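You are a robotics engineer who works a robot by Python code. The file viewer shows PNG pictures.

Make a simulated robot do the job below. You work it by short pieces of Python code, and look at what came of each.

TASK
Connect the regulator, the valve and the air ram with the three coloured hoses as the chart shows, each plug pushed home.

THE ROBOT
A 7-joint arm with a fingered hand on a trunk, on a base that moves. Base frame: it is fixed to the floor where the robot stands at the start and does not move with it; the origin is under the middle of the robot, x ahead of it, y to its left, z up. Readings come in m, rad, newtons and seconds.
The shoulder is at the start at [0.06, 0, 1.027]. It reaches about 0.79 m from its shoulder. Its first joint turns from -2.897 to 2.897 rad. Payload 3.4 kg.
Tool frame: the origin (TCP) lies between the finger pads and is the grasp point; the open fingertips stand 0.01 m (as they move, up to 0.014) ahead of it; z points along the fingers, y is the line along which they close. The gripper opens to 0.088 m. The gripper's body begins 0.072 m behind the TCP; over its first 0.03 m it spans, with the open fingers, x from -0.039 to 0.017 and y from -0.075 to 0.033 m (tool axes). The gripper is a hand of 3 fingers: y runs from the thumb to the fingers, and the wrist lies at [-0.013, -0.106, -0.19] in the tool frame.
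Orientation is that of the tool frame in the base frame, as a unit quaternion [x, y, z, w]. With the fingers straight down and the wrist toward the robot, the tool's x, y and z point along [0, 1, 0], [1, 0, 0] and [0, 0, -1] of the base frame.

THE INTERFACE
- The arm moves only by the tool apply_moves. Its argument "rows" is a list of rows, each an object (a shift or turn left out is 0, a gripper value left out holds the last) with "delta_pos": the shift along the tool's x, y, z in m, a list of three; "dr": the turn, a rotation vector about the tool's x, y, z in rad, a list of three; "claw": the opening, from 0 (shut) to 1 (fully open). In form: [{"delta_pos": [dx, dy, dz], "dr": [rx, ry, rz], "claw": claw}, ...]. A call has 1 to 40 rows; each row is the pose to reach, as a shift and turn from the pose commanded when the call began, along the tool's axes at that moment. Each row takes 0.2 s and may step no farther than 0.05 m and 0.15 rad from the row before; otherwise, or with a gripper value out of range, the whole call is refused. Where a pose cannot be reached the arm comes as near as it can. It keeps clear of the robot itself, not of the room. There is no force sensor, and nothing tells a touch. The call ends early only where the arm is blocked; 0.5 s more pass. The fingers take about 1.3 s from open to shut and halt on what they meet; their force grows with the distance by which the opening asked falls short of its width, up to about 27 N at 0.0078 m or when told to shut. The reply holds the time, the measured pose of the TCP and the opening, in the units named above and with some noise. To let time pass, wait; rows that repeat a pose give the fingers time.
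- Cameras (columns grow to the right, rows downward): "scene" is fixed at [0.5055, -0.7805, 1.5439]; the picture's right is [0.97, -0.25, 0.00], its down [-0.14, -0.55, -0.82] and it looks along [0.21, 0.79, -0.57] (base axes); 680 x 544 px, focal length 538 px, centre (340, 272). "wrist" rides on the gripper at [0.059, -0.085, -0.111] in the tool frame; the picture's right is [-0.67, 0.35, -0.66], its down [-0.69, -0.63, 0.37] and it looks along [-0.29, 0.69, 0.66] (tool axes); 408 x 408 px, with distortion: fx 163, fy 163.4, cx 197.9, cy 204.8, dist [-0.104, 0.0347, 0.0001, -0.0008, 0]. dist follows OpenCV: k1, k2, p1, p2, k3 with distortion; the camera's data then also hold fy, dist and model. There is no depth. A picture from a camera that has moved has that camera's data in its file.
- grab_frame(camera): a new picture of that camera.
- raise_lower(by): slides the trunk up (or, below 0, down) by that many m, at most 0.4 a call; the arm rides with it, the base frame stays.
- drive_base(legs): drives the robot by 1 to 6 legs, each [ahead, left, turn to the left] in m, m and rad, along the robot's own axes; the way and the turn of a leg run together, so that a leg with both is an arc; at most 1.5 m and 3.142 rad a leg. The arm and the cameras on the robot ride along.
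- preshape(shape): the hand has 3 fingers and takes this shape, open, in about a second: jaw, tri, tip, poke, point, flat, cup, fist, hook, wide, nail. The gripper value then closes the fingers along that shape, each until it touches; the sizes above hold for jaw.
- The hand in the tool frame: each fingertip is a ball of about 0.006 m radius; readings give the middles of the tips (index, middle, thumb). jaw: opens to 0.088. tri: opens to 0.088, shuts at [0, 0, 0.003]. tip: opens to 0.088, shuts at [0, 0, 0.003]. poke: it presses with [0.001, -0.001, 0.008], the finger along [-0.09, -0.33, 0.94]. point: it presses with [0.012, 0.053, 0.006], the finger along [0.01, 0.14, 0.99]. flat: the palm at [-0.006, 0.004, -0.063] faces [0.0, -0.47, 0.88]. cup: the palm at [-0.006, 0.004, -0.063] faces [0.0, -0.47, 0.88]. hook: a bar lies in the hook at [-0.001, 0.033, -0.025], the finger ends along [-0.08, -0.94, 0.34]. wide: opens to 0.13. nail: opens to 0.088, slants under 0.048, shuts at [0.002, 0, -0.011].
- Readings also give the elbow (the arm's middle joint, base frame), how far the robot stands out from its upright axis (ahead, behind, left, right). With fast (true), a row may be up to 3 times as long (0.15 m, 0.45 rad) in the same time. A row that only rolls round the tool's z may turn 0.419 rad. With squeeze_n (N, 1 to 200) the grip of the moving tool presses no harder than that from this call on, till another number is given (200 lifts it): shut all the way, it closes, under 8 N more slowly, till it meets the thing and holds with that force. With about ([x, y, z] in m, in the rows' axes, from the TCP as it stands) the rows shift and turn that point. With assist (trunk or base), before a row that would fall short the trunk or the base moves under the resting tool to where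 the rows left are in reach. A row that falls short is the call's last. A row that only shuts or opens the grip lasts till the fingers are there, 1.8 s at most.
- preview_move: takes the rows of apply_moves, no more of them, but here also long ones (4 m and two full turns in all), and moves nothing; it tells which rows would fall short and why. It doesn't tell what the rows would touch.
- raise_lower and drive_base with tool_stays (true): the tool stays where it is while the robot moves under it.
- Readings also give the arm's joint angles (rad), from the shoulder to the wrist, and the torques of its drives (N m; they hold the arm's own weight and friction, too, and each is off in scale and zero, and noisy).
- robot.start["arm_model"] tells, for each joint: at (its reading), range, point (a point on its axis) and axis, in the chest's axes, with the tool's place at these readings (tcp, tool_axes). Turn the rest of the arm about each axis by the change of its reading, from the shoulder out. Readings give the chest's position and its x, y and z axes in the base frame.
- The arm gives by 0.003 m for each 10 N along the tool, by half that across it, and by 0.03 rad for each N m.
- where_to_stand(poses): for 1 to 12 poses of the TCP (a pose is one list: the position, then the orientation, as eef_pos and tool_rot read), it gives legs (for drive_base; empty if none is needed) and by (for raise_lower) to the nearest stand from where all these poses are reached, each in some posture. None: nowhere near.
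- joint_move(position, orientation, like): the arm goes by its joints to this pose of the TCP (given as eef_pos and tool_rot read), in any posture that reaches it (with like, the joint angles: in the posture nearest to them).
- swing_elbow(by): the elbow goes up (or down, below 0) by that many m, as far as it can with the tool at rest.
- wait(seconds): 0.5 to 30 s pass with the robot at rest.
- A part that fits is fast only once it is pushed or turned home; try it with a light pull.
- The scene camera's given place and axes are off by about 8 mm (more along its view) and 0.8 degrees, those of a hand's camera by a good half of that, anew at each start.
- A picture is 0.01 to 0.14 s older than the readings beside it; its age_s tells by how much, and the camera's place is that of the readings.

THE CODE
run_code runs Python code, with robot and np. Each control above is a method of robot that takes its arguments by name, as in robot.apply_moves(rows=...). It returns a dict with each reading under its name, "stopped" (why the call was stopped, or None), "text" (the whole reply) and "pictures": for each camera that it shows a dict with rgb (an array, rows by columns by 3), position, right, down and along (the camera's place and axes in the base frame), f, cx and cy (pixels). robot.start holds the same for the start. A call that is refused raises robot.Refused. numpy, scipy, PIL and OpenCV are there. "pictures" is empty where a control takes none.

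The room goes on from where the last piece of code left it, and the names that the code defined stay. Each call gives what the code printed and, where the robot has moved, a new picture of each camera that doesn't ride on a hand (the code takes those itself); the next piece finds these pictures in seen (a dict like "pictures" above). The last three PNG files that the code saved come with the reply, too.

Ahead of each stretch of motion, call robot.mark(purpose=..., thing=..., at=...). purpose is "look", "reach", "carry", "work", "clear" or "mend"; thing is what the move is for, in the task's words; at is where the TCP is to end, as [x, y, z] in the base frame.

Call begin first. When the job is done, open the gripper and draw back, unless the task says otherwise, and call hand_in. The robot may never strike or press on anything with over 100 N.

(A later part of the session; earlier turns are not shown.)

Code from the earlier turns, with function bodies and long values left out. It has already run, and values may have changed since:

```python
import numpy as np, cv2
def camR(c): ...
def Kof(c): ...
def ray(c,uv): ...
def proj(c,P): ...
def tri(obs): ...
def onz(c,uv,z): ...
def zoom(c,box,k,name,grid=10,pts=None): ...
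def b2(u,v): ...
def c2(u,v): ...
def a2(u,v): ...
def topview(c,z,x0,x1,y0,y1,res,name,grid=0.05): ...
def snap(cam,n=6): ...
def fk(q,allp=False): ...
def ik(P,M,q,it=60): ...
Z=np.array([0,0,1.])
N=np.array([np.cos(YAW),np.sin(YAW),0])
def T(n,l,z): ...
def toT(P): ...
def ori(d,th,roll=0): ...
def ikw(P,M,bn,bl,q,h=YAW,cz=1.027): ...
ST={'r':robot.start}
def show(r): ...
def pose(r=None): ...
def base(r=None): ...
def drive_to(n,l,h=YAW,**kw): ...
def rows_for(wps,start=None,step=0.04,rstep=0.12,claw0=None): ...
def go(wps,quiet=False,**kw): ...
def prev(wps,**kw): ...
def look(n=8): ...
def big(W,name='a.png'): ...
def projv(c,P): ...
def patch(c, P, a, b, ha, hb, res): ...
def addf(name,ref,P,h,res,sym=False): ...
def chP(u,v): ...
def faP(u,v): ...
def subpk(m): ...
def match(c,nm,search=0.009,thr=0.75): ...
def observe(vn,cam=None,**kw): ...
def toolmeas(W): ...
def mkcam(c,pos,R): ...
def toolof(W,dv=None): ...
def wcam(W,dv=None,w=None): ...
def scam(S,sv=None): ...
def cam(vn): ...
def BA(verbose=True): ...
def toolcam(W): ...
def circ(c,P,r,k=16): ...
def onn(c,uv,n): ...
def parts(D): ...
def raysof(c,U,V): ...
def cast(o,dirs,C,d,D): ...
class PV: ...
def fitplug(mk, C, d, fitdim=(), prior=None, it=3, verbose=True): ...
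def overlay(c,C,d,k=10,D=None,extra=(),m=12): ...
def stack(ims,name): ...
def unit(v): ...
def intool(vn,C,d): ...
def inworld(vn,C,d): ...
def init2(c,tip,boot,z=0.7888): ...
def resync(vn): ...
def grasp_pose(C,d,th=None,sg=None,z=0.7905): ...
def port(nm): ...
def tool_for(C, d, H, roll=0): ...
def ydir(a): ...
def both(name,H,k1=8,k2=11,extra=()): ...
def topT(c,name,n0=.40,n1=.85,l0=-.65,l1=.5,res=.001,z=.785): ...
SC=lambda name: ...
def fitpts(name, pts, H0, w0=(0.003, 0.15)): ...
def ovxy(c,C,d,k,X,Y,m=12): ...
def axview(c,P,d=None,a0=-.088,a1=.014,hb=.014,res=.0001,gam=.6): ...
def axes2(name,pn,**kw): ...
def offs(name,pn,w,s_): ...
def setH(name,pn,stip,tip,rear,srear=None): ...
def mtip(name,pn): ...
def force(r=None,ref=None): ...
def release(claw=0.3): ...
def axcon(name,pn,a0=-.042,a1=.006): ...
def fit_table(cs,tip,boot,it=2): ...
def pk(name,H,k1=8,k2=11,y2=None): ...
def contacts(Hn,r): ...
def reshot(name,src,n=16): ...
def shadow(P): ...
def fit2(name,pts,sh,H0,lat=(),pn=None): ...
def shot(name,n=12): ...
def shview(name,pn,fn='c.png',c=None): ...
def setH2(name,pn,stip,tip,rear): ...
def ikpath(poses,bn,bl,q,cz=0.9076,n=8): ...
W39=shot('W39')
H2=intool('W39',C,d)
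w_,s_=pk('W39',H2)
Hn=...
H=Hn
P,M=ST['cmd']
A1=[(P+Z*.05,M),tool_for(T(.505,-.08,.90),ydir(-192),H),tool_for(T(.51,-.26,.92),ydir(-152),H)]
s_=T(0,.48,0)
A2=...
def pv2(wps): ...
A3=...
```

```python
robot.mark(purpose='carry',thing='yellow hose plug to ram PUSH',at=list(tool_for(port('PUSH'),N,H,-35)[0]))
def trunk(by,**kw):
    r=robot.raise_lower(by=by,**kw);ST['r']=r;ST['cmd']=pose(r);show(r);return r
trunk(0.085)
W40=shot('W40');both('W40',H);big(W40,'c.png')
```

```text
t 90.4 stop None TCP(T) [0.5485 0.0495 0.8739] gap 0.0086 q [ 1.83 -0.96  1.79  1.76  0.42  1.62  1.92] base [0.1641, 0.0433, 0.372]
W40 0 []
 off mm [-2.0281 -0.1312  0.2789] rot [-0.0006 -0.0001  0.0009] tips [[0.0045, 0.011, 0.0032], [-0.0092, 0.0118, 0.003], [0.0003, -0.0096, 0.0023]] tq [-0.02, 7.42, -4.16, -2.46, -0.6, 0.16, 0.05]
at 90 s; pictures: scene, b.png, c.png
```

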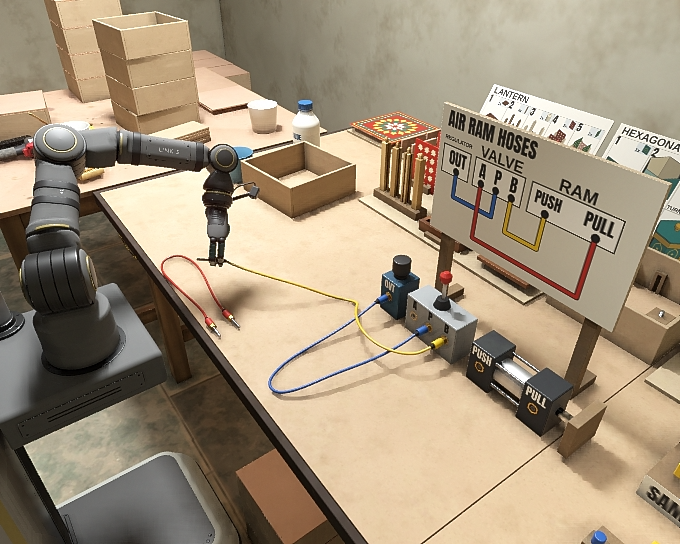

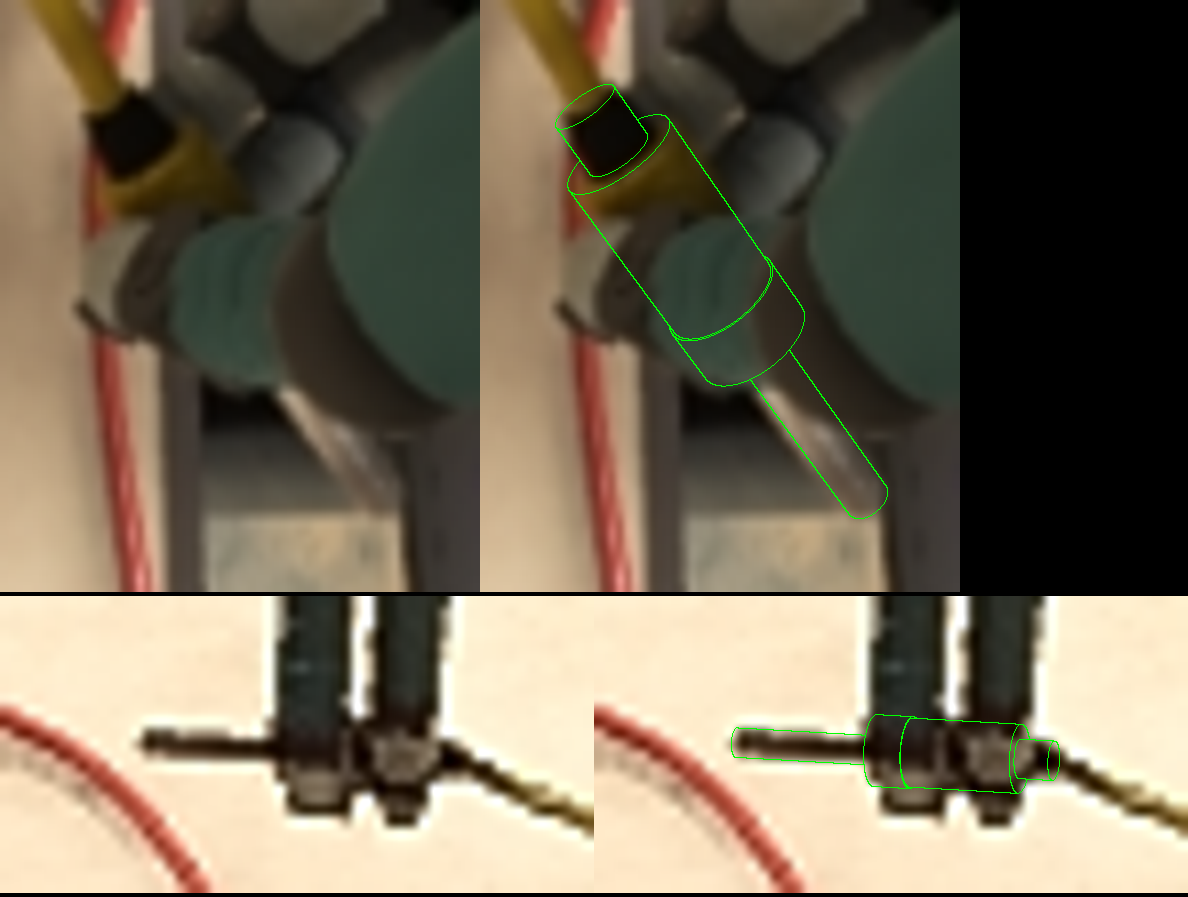

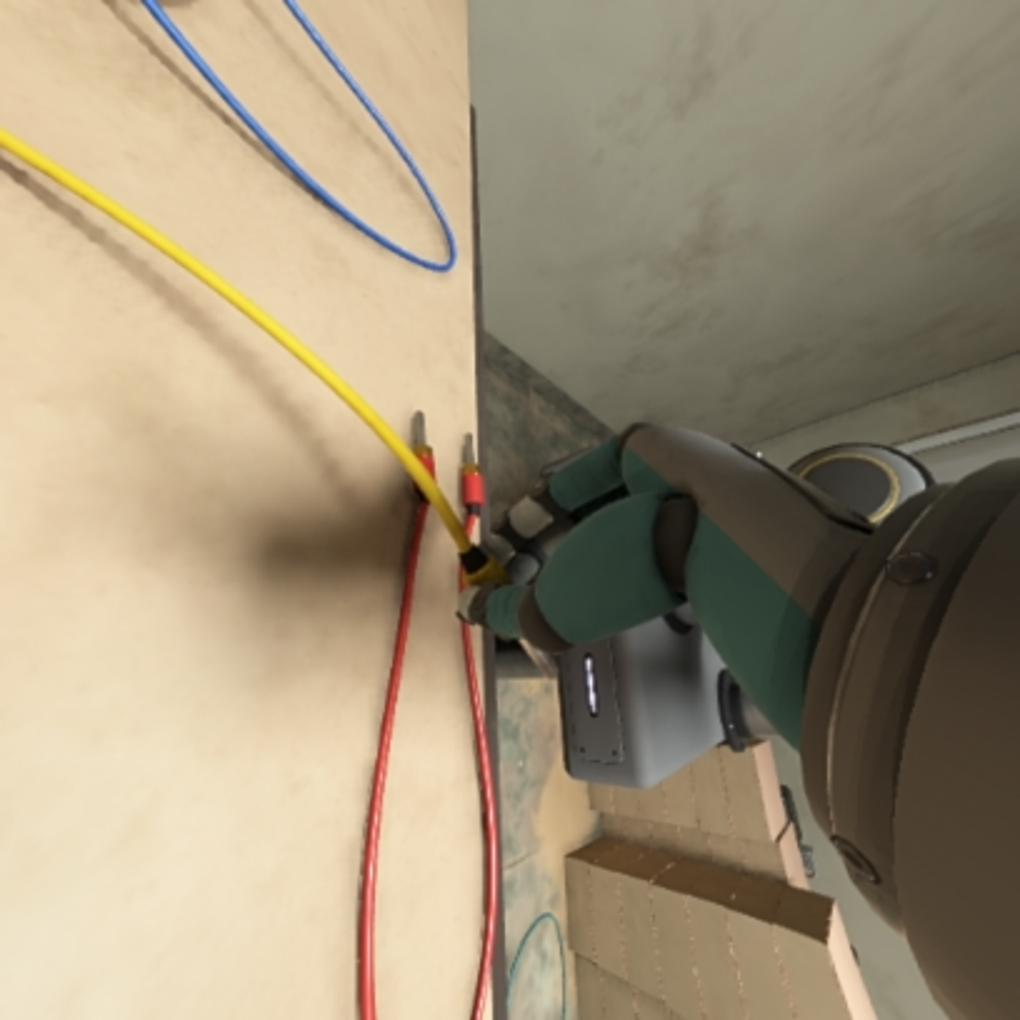

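```python
resync('W40')
A1=[tool_for(T(.50,-.08,.895),ydir(-196),H),tool_for(T(.505,-.26,.91),ydir(-158),H)]
pv2(A1)
go(A1,step=0.035,rstep=0.1)
W41=shot('W41');both('W41',H);big(W41,'c.png');print(toT(np.array(ST['r']['elbow'])))
```

```text
5 every row is in reach

t 94.2 stop None TCP(T) [ 0.5284 -0.2524  0.9107] gap 0.0084 q [ 1.92 -0.29  1.33  2.24 -0.27  0.47  0.7 ] base [0.1641, 0.0433, 0.372]
  err(T) mm [ 2.3609 -0.8631 -0.8689] rot [0.0044 0.0036 0.003 ] rows 12
W41 9 ['rr', 'A', 'lA', 'lP', 'lB', 'PUSH', 'PULL', 'lPUSH', 'lPULL']
 off mm [ 1.8641 -0.6462 -0.1423] rot [0.0037 0.0014 0.0017] tips [[0.0045, 0.011, 0.0032], [-0.0099, 0.0111, 0.0033], [-0.001, -0.0116, 0.0027]] tq [0.41, 0.29, -0.98, -4.43, -0.15, -0.31, 0.07]
[0.2846 0.0336 1.2415]
at 94 s; pictures: scene, b.png, c.png
```

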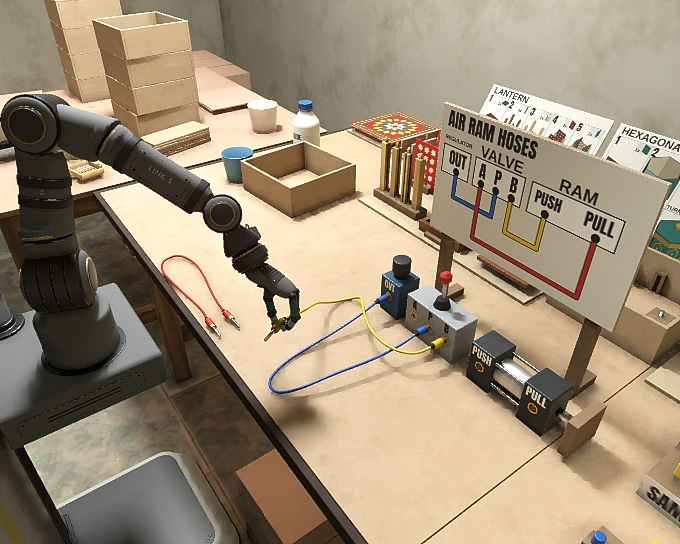

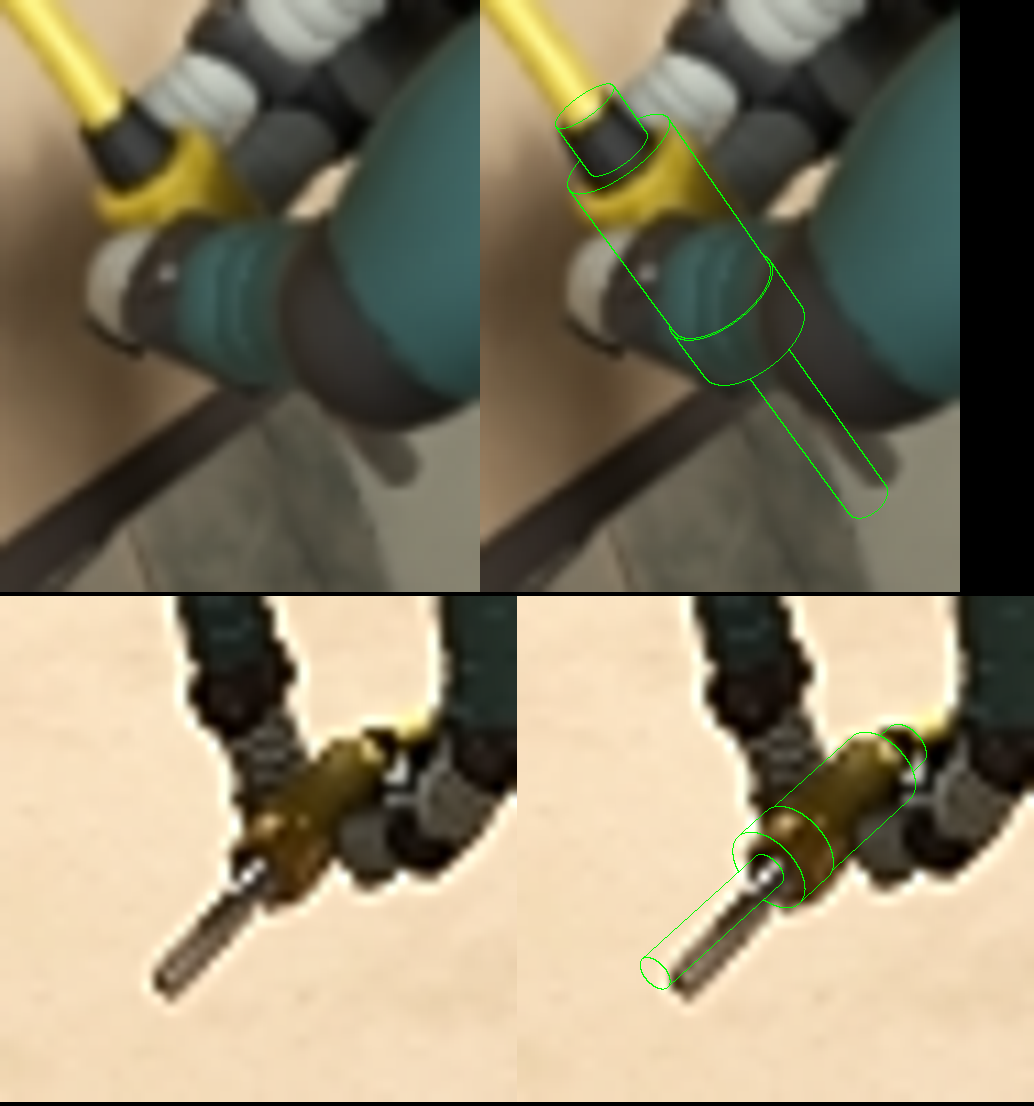

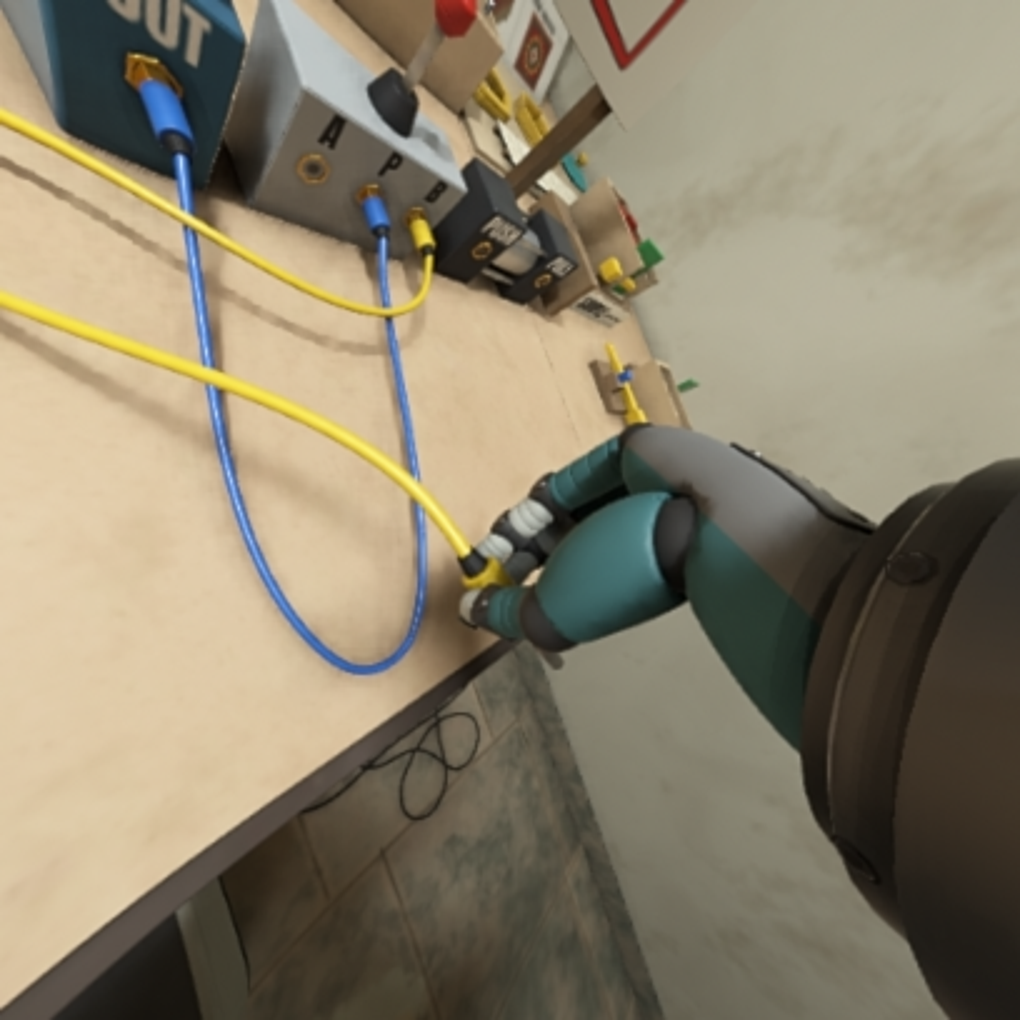

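```python
r=drive_to(0.178,-0.50,tool_stays=True)
print(toT(np.r_[base()[0],0]),np.degrees(base()[1]),toT(np.array(r['elbow'])),r['trunk travel left (down, up)'])
W42=shot('W42')
H=(np.array([-0.022,-0.001,0.0045]),unit([-0.988,-0.04,0.15]))
both('W42',H)
RO=-38
A2=[tool_for(T(.545,-.43,.905),ydir(-112),H),tool_for(T(.63,-.53,.89),ydir(-65),H,-12),tool_for(T(.72,-.525,.86),ydir(-25),H,-28),tool_for(port('PUSH')-N*.044,N,H,RO)]
pv2(A2+[tool_for(port('PUSH')+N*.013,N,H,RO)])
```

```text
t 99.7 stop None TCP(T) [ 0.5263 -0.2526  0.9112] gap 0.009 q [ 1.16 -0.75  1.28  2.32  0.1   0.9   1.05] base [0.2583, -0.1776, 0.374]
[ 0.177  -0.2587  0.    ] 21.338610347085037 [ 0.1988 -0.0902  1.1896] [-0.465, 0.125]
W42 8 ['rr', 'A', 'lA', 'lP', 'lB', 'PUSH', 'lPUSH', 'lPULL']
 off mm [ 0.9869 -0.5913  0.3282] rot [ 0.0008 -0.003   0.0026] tips [[0.0058, 0.0117, 0.0031], [-0.0099, 0.0111, 0.0033], [0.0002, -0.0104, 0.0031]] tq [0.32, 2.49, -2.63, -3.7, -0.3, -0.21, 0.08]
12 would fall short: row 12 (row 12: the arm is stretched; short by 0.016 m and 0.0 rad; no clear posture reaches the last pose from here; it does with the base 0.1 m ahead and 0.0 to the left; it does with the tool turned by [0.175, -0.384, 0.314] rad about the base axes; with assist the robot looks for a place from which the rows are in reach)
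at 100 s; pictures: scene, b.png
```

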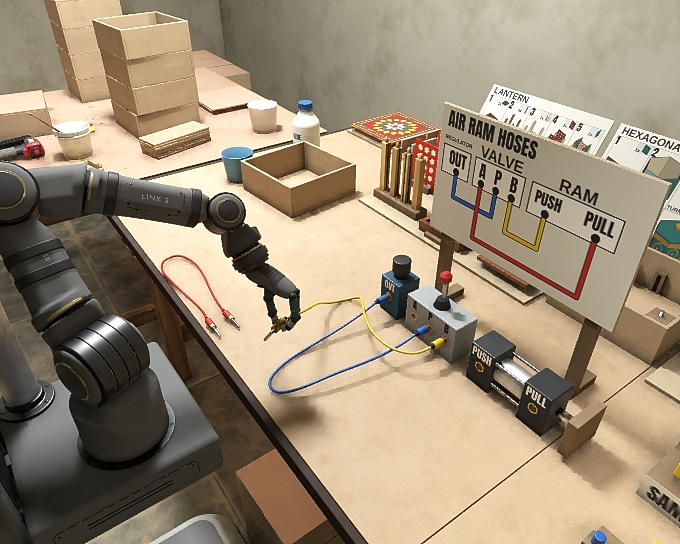

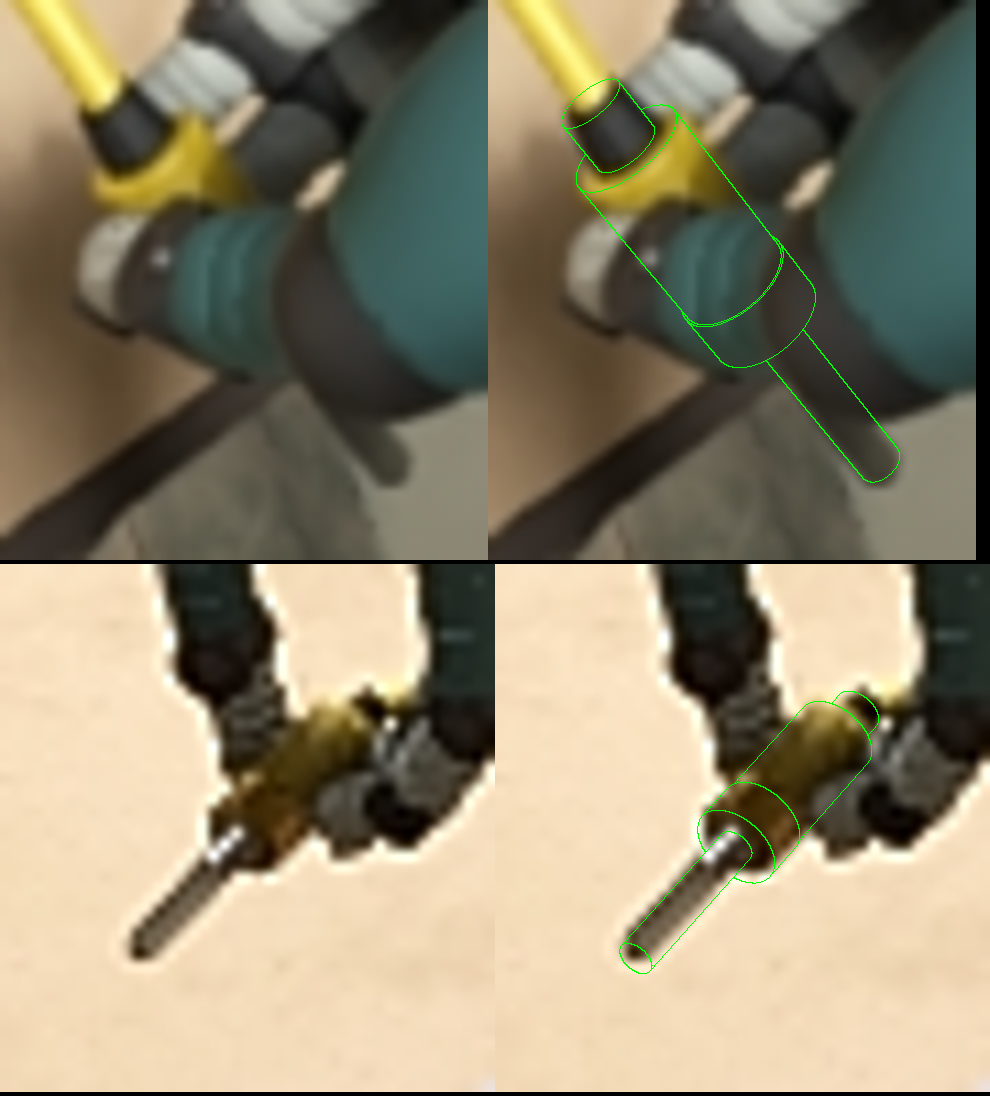

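```python
print(r['text']);big(W42,'a.png')
```

```text
clock: 99.7
eef_pos: [0.582, -0.0462, 0.9112]
tool_rot: [0.903, 0.424, -0.06, 0.026]
finger_gap: 0.009
shape: jaw
fingertips: [[0.0058, 0.0117, 0.0031], [-0.0099, 0.0111, 0.0033], [0.0002, -0.0104, 0.0031]]
joint angles: [1.157, -0.747, 1.276, 2.321, 0.101, 0.897, 1.054]
joint torques: [0.32, 2.49, -2.63, -3.7, -0.3, -0.21, 0.08]
elbow: [0.218, -0.0126, 1.1896]
trunk travel left (down, up): [-0.465, 0.125]
robot x, y, heading: [0.2583, -0.1776, 0.374]
stands out: [0.394, 0.274, 0.269, 0.269]
chest position: [0.2551, -0.1774, 0.9916]
chest axes: [[0.9315, 0.3639, 0.0006], [-0.3639, 0.9315, -0.0009], [-0.0009, 0.0007, 1.0]]
cut short: leg 1
at 100 s; pictures: a.png
```

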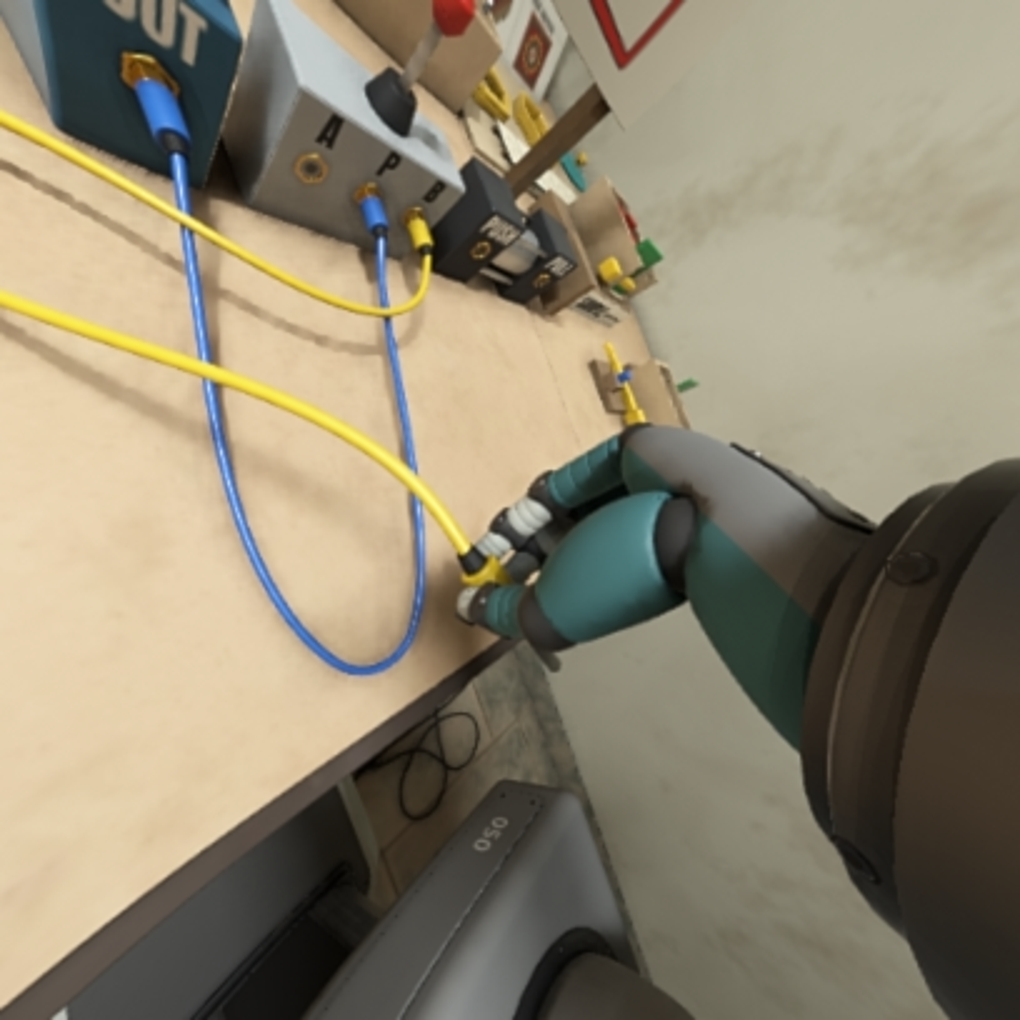

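```python
resync('W42')
go([tool_for(T(.55,-.285,.91),ydir(-122),H)],rstep=0.12)
r=drive_to(0.178,-0.495);print(r['text'].split('\n')[-1],toT(np.r_[base()[0],0]),toT(np.array(r['elbow'])))
W43=shot('W43');both('W43',H);big(W43,'c.png')
A2=[tool_for(T(.63,-.54,.89),ydir(-65),H,-12),tool_for(T(.72,-.525,.86),ydir(-25),H,-28),tool_for(port('PUSH')-N*.044,N,H,RO)]
pv2(A2+[tool_for(port('PUSH')+N*.013,N,H,RO)])
```

```text
t 101.4 stop None TCP(T) [ 0.5617 -0.2663  0.912 ] gap 0.009 q [ 1.01 -0.52  1.08  2.4  -0.04  0.53  0.62] base [0.2583, -0.1775, 0.374]
  err(T) mm [-0.277  -0.2471  0.8533] rot [-0.0001 -0.0006 -0.0003] rows 5
t 103.2 stop None TCP(T) [ 0.5634 -0.5029  0.9123] gap 0.009 q [ 1.01 -0.52  1.08  2.4  -0.04  0.53  0.63] base [0.3423, -0.3993, 0.378]
chest axes: [[0.9297, 0.3683, 0.0006], [-0.3683, 0.9297, -0.0015], [-0.0011, 0.0012, 1.0]] [ 0.1756 -0.4958  0.    ] [ 0.1978 -0.3828  1.2277]
W43 6 ['rr', 'lB', 'PUSH', 'PULL', 'lPUSH', 'lPULL']
 off mm [ 0.0648 -0.2718 -0.7855] rot [ 0.0016  0.0002 -0.0006] tips [[0.0058, 0.0117, 0.0031], [-0.0099, 0.0111, 0.0033], [0.0001, -0.0104, 0.0015]] tq [0.49, 0.24, -1.75, -4.23, -0.23, -0.25, 0.09]
10 every row is in reach
at 103 s; pictures: scene, b.png, c.png
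```

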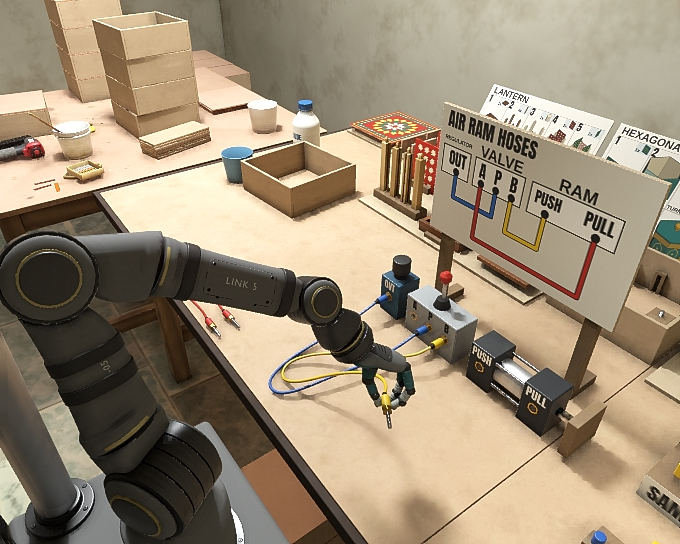

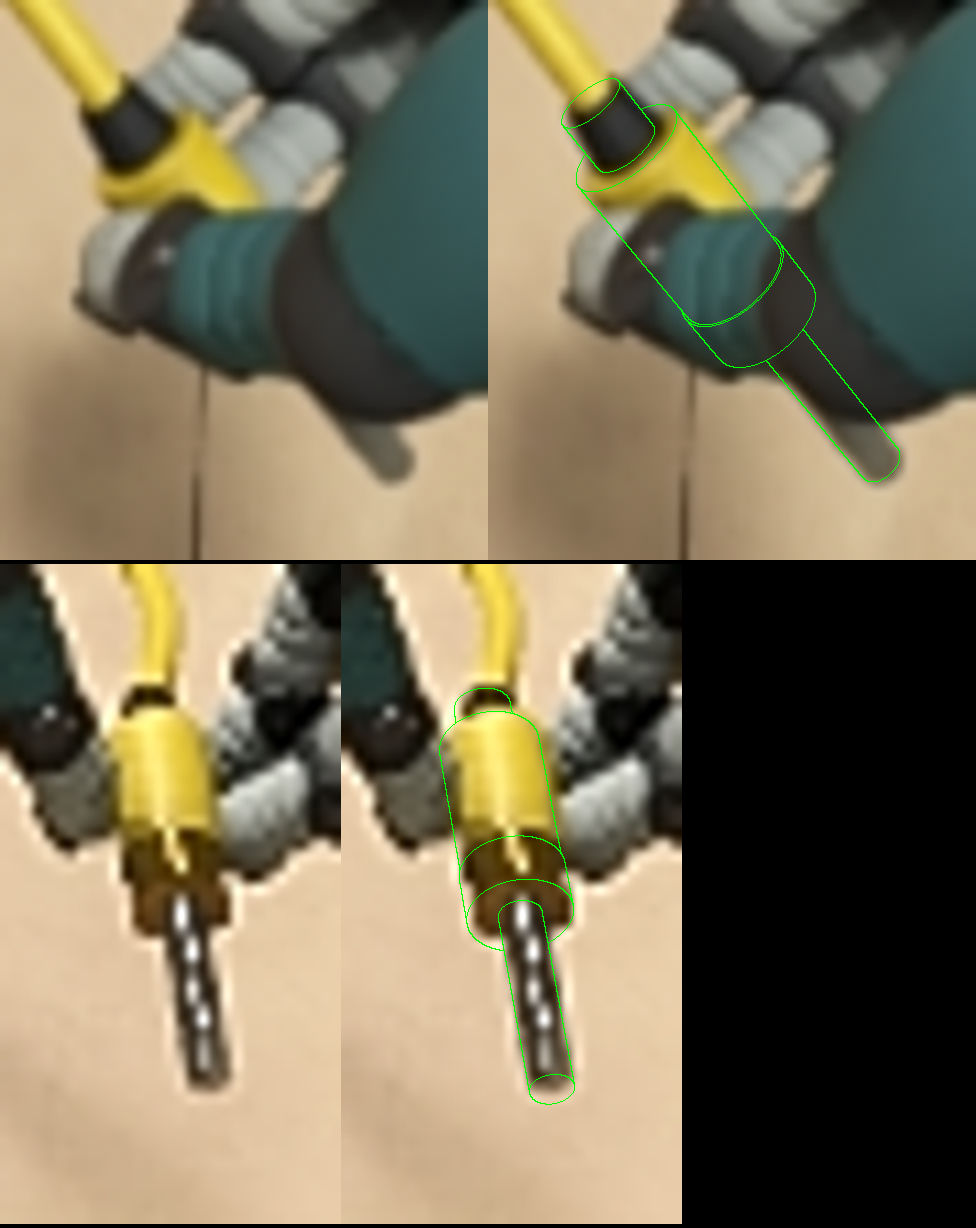

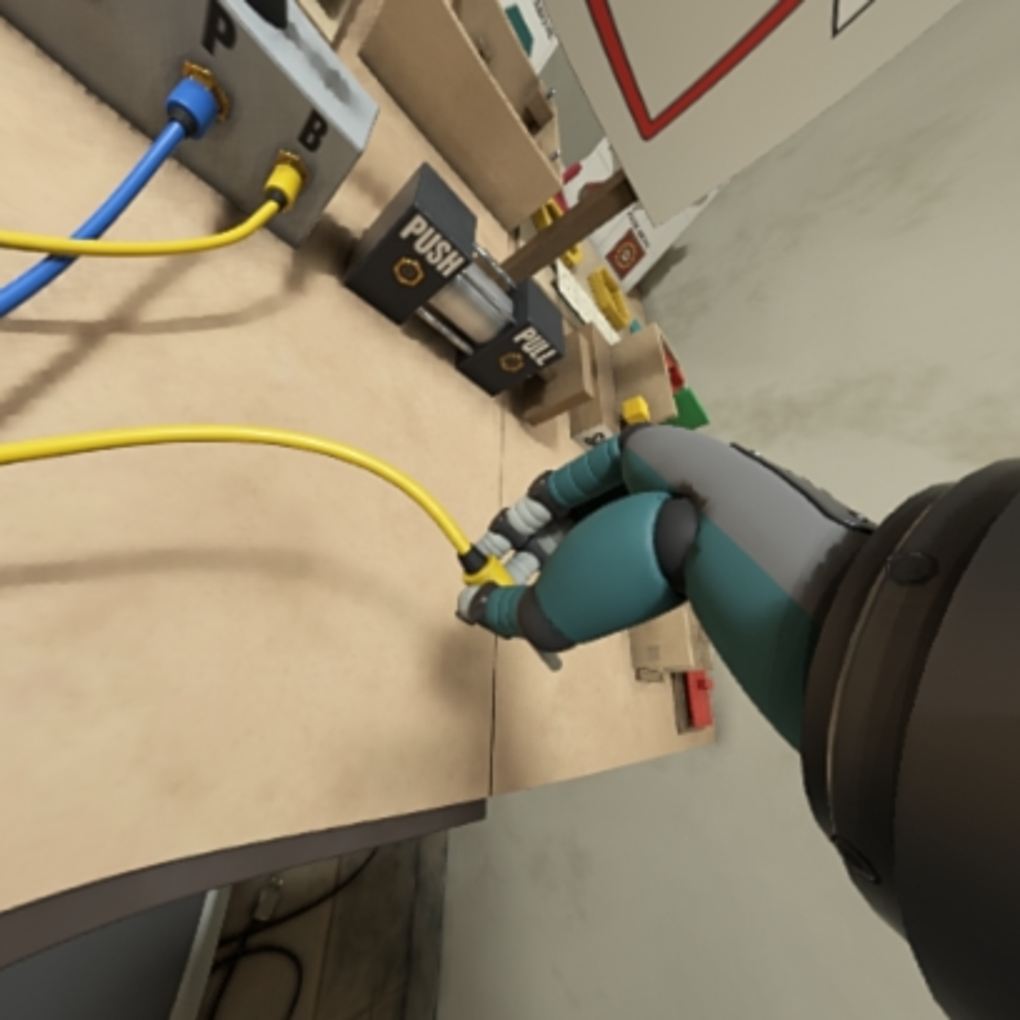

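```python
resync('W43')
H=(np.array([-0.0215,-0.0008,0.0038]),unit([-0.989,-0.04,0.14]))
A2=[tool_for(T(.63,-.54,.89),ydir(-65),H,-12),tool_for(T(.72,-.525,.86),ydir(-25),H,-28),tool_for(port('PUSH')-N*.043,N,H,RO)]
go(A2,step=0.03,rstep=0.1)
W44=shot('W44');axes2('W44','PUSH');axcon('W44','PUSH',a0=-.046,a1=.004);shview('W44','PUSH');mtip('W44','PUSH')
```

```text
t 109.1 stop None TCP(T) [ 0.743  -0.4895  0.8306] gap 0.0089 q [ 0.26  0.83  0.53  1.28 -0.46  1.06 -1.36] base [0.3422, -0.3991, 0.378]
  err(T) mm [ 2.3026 -0.7515 -0.2129] rot [-0.0024 -0.0012  0.0011] rows 24
W44 5 ['lOUT', 'lA', 'PUSH', 'PULL', 'lPUSH']
 off mm [ 0.6879 -0.4776 -0.8662] rot [-0.0017 -0.0019  0.0016] tips [[0.0038, 0.011, 0.0038], [-0.0099, 0.0111, 0.0033], [0.0001, -0.0104, 0.0015]] tq [0.44, -11.13, 2.14, -3.94, 0.05, -0.09, -0.06]
w down [-0.      0.9978  0.0656] s down [-0.     -0.8595 -0.5111]
model tip [-13.4285  -0.4494  -0.7527] [1.     0.0016 0.0019]
at 109 s; pictures: scene, a.png, b.png, c.png
```

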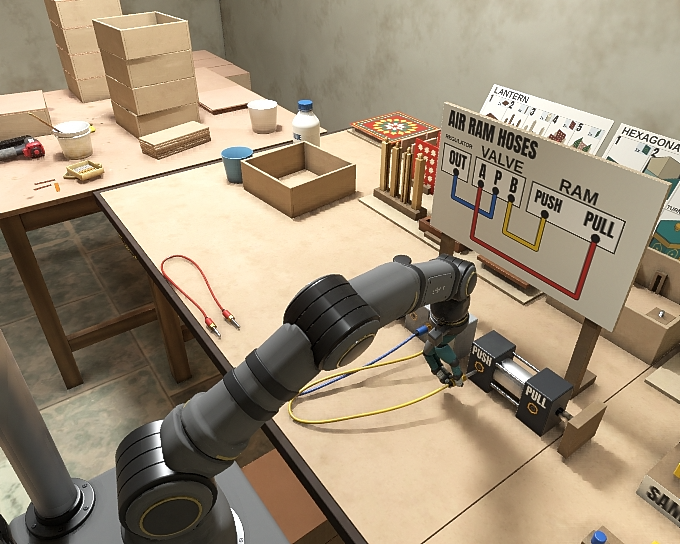

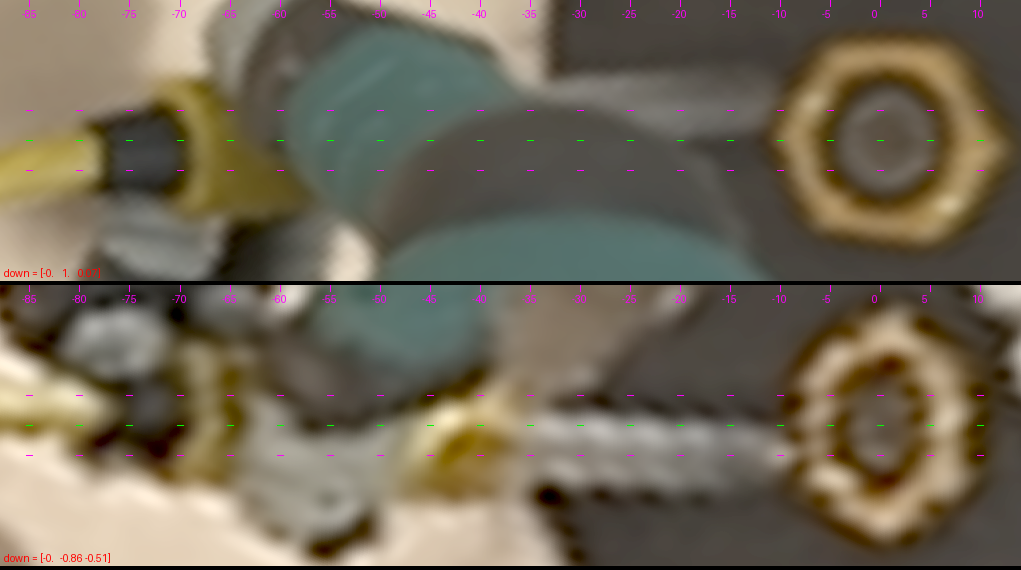

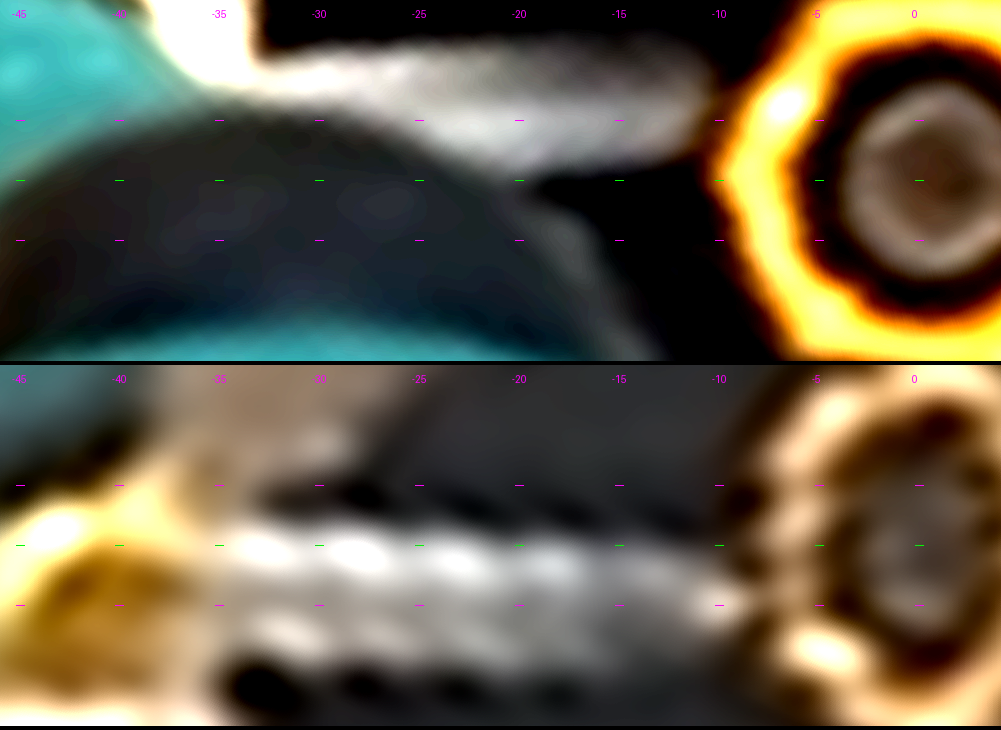

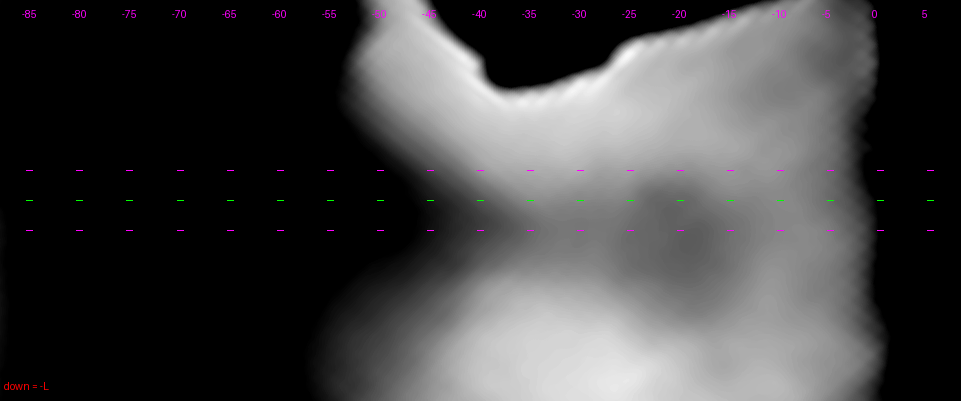

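```python
H=setH2('W44','PUSH',-11.3,(-3.9,0.45),(1.15,-0.5));print(H);contacts(H,W44['r'])
resync('W44')
robot.mark(purpose='work',thing='yellow hose plug into ram PUSH',at=list(tool_for(port('PUSH'),N,H,RO)[0]))
bias=T(0,.0002,-.0006)
go([tool_for(port('PUSH')+bias-N*.037,N,H,RO)+(0.,.005),tool_for(port('PUSH')+bias-N*.022,N,H,RO)],step=0.003,rstep=.04)
W45=shot('W45');axes2('W45','PUSH',a0=-.07,a1=.02);mtip('W45','PUSH');print(force(ref=W44['r']));both('W45',H)
```

```text
(array([-0.0237, -0.0021,  0.0041]), array([-0.9767, -0.1156,  0.1805]))
s -28.4 dist 11.0 angle(+ = tip beyond the axis) 26
s -15.1 dist 11.7 angle(+ = tip beyond the axis) 10
s -22.7 dist 11.1 angle(+ = tip beyond the axis) 8
t 111.1 stop None TCP(T) [ 0.7577 -0.491   0.8318] gap 0.009 q [ 0.24  0.91  0.54  1.14 -0.47  1.14 -1.47] base [0.3422, -0.3991, 0.378]
  err(T) mm [-1.8998 -1.3917  2.0663] rot [ 0.0024  0.0042 -0.0043] rows 8
W45 4 ['lOUT', 'lA', 'PULL', 'lPUSH']
 off mm [-1.1559 -1.3949  0.6791] rot [-0.      0.0059 -0.0037] tips [[0.0031, 0.0111, 0.0033], [-0.0099, 0.0111, 0.0033], [0.0001, -0.0104, 0.0015]] tq [-0.19, -10.81, 1.67, -4.37, -0.18, -0.11, 0.01]
w down [-0.     0.993  0.118] s down [-0.     -0.8596 -0.5109]
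model tip [ 5.9366 -1.3584 -0.2723] [ 1.     -0.0037 -0.0059]
[ 0.3389 -0.3182  0.2421]
at 111 s; pictures: scene, a.png, b.png
```

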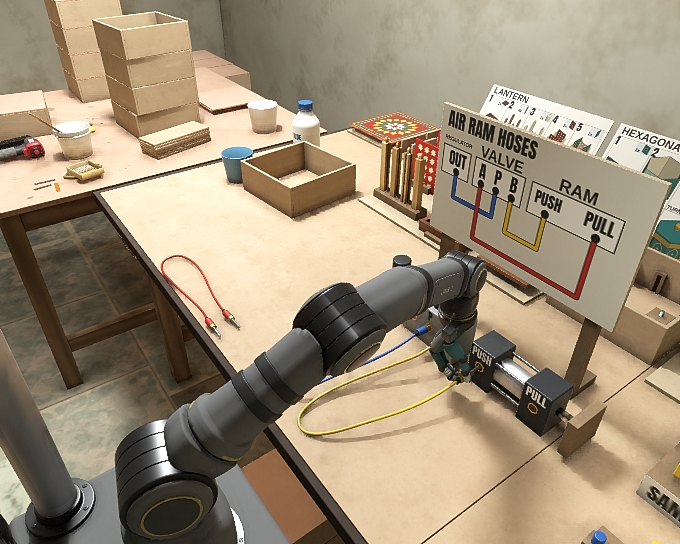

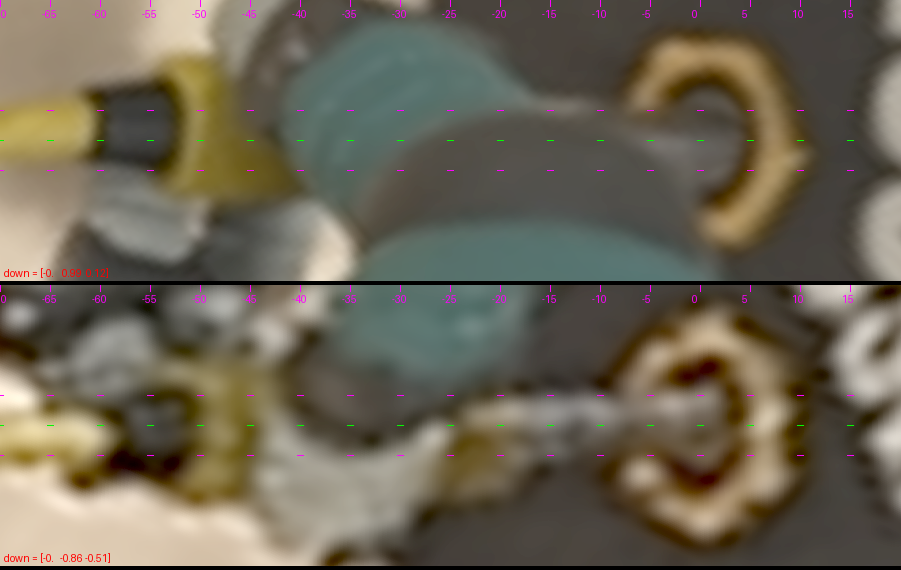

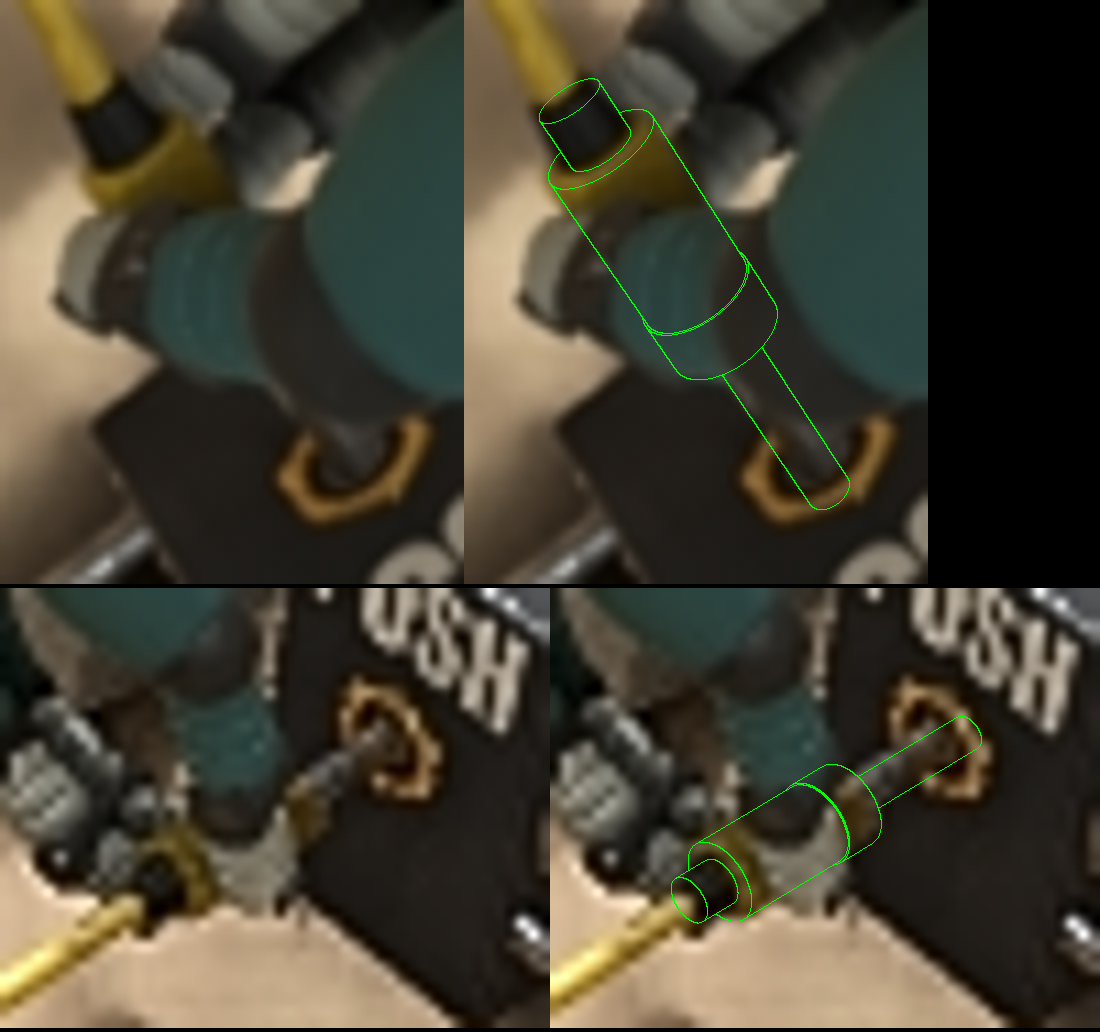

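```python
P,M=ST['cmd']
go([(P+T(.009,.0011,0),M,0.0,.0045)],quiet=True)
go([(P+T(.034,.0008,-.0003),M,0.0,.003)],squeeze_n=27)
W46=shot('W46');axes2('W46','PUSH',a0=-.06,a1=.02);mtip('W46','PUSH');print(force(ref=W45['r']));zoom(SC('W46'),(425,305,515,405),9,'b.png')
```

```text
t 114.6 stop None TCP(T) [ 0.7881 -0.4904  0.831 ] gap 0.0088 q [ 0.16  1.07  0.52  0.83 -0.48  1.27 -1.53] base [0.3421, -0.3991, 0.378]
  err(T) mm [-5.4506 -1.6146  1.5663] rot [ 0.0006  0.0139 -0.001 ] rows 9
W46 4 ['lOUT', 'lA', 'lP', 'PULL']
 off mm [-6.5732 -0.7628  0.2253] rot [-0.0012  0.0151 -0.0024] tips [[0.0044, 0.0114, 0.002], [-0.0074, 0.0115, 0.0023], [0.0033, -0.0087, 0.0016]] tq [-0.29, -14.83, 2.13, -8.35, -1.13, -2.91, -0.48]
w down [0.     0.9943 0.1069] s down [ 0.     -0.8594 -0.5112]
model tip [34.427   0.1484 -1.534 ] [ 0.9999 -0.0024 -0.0151]
[13.5154 -0.0904  3.0418]
at 115 s; pictures: scene, a.png, b.png
```

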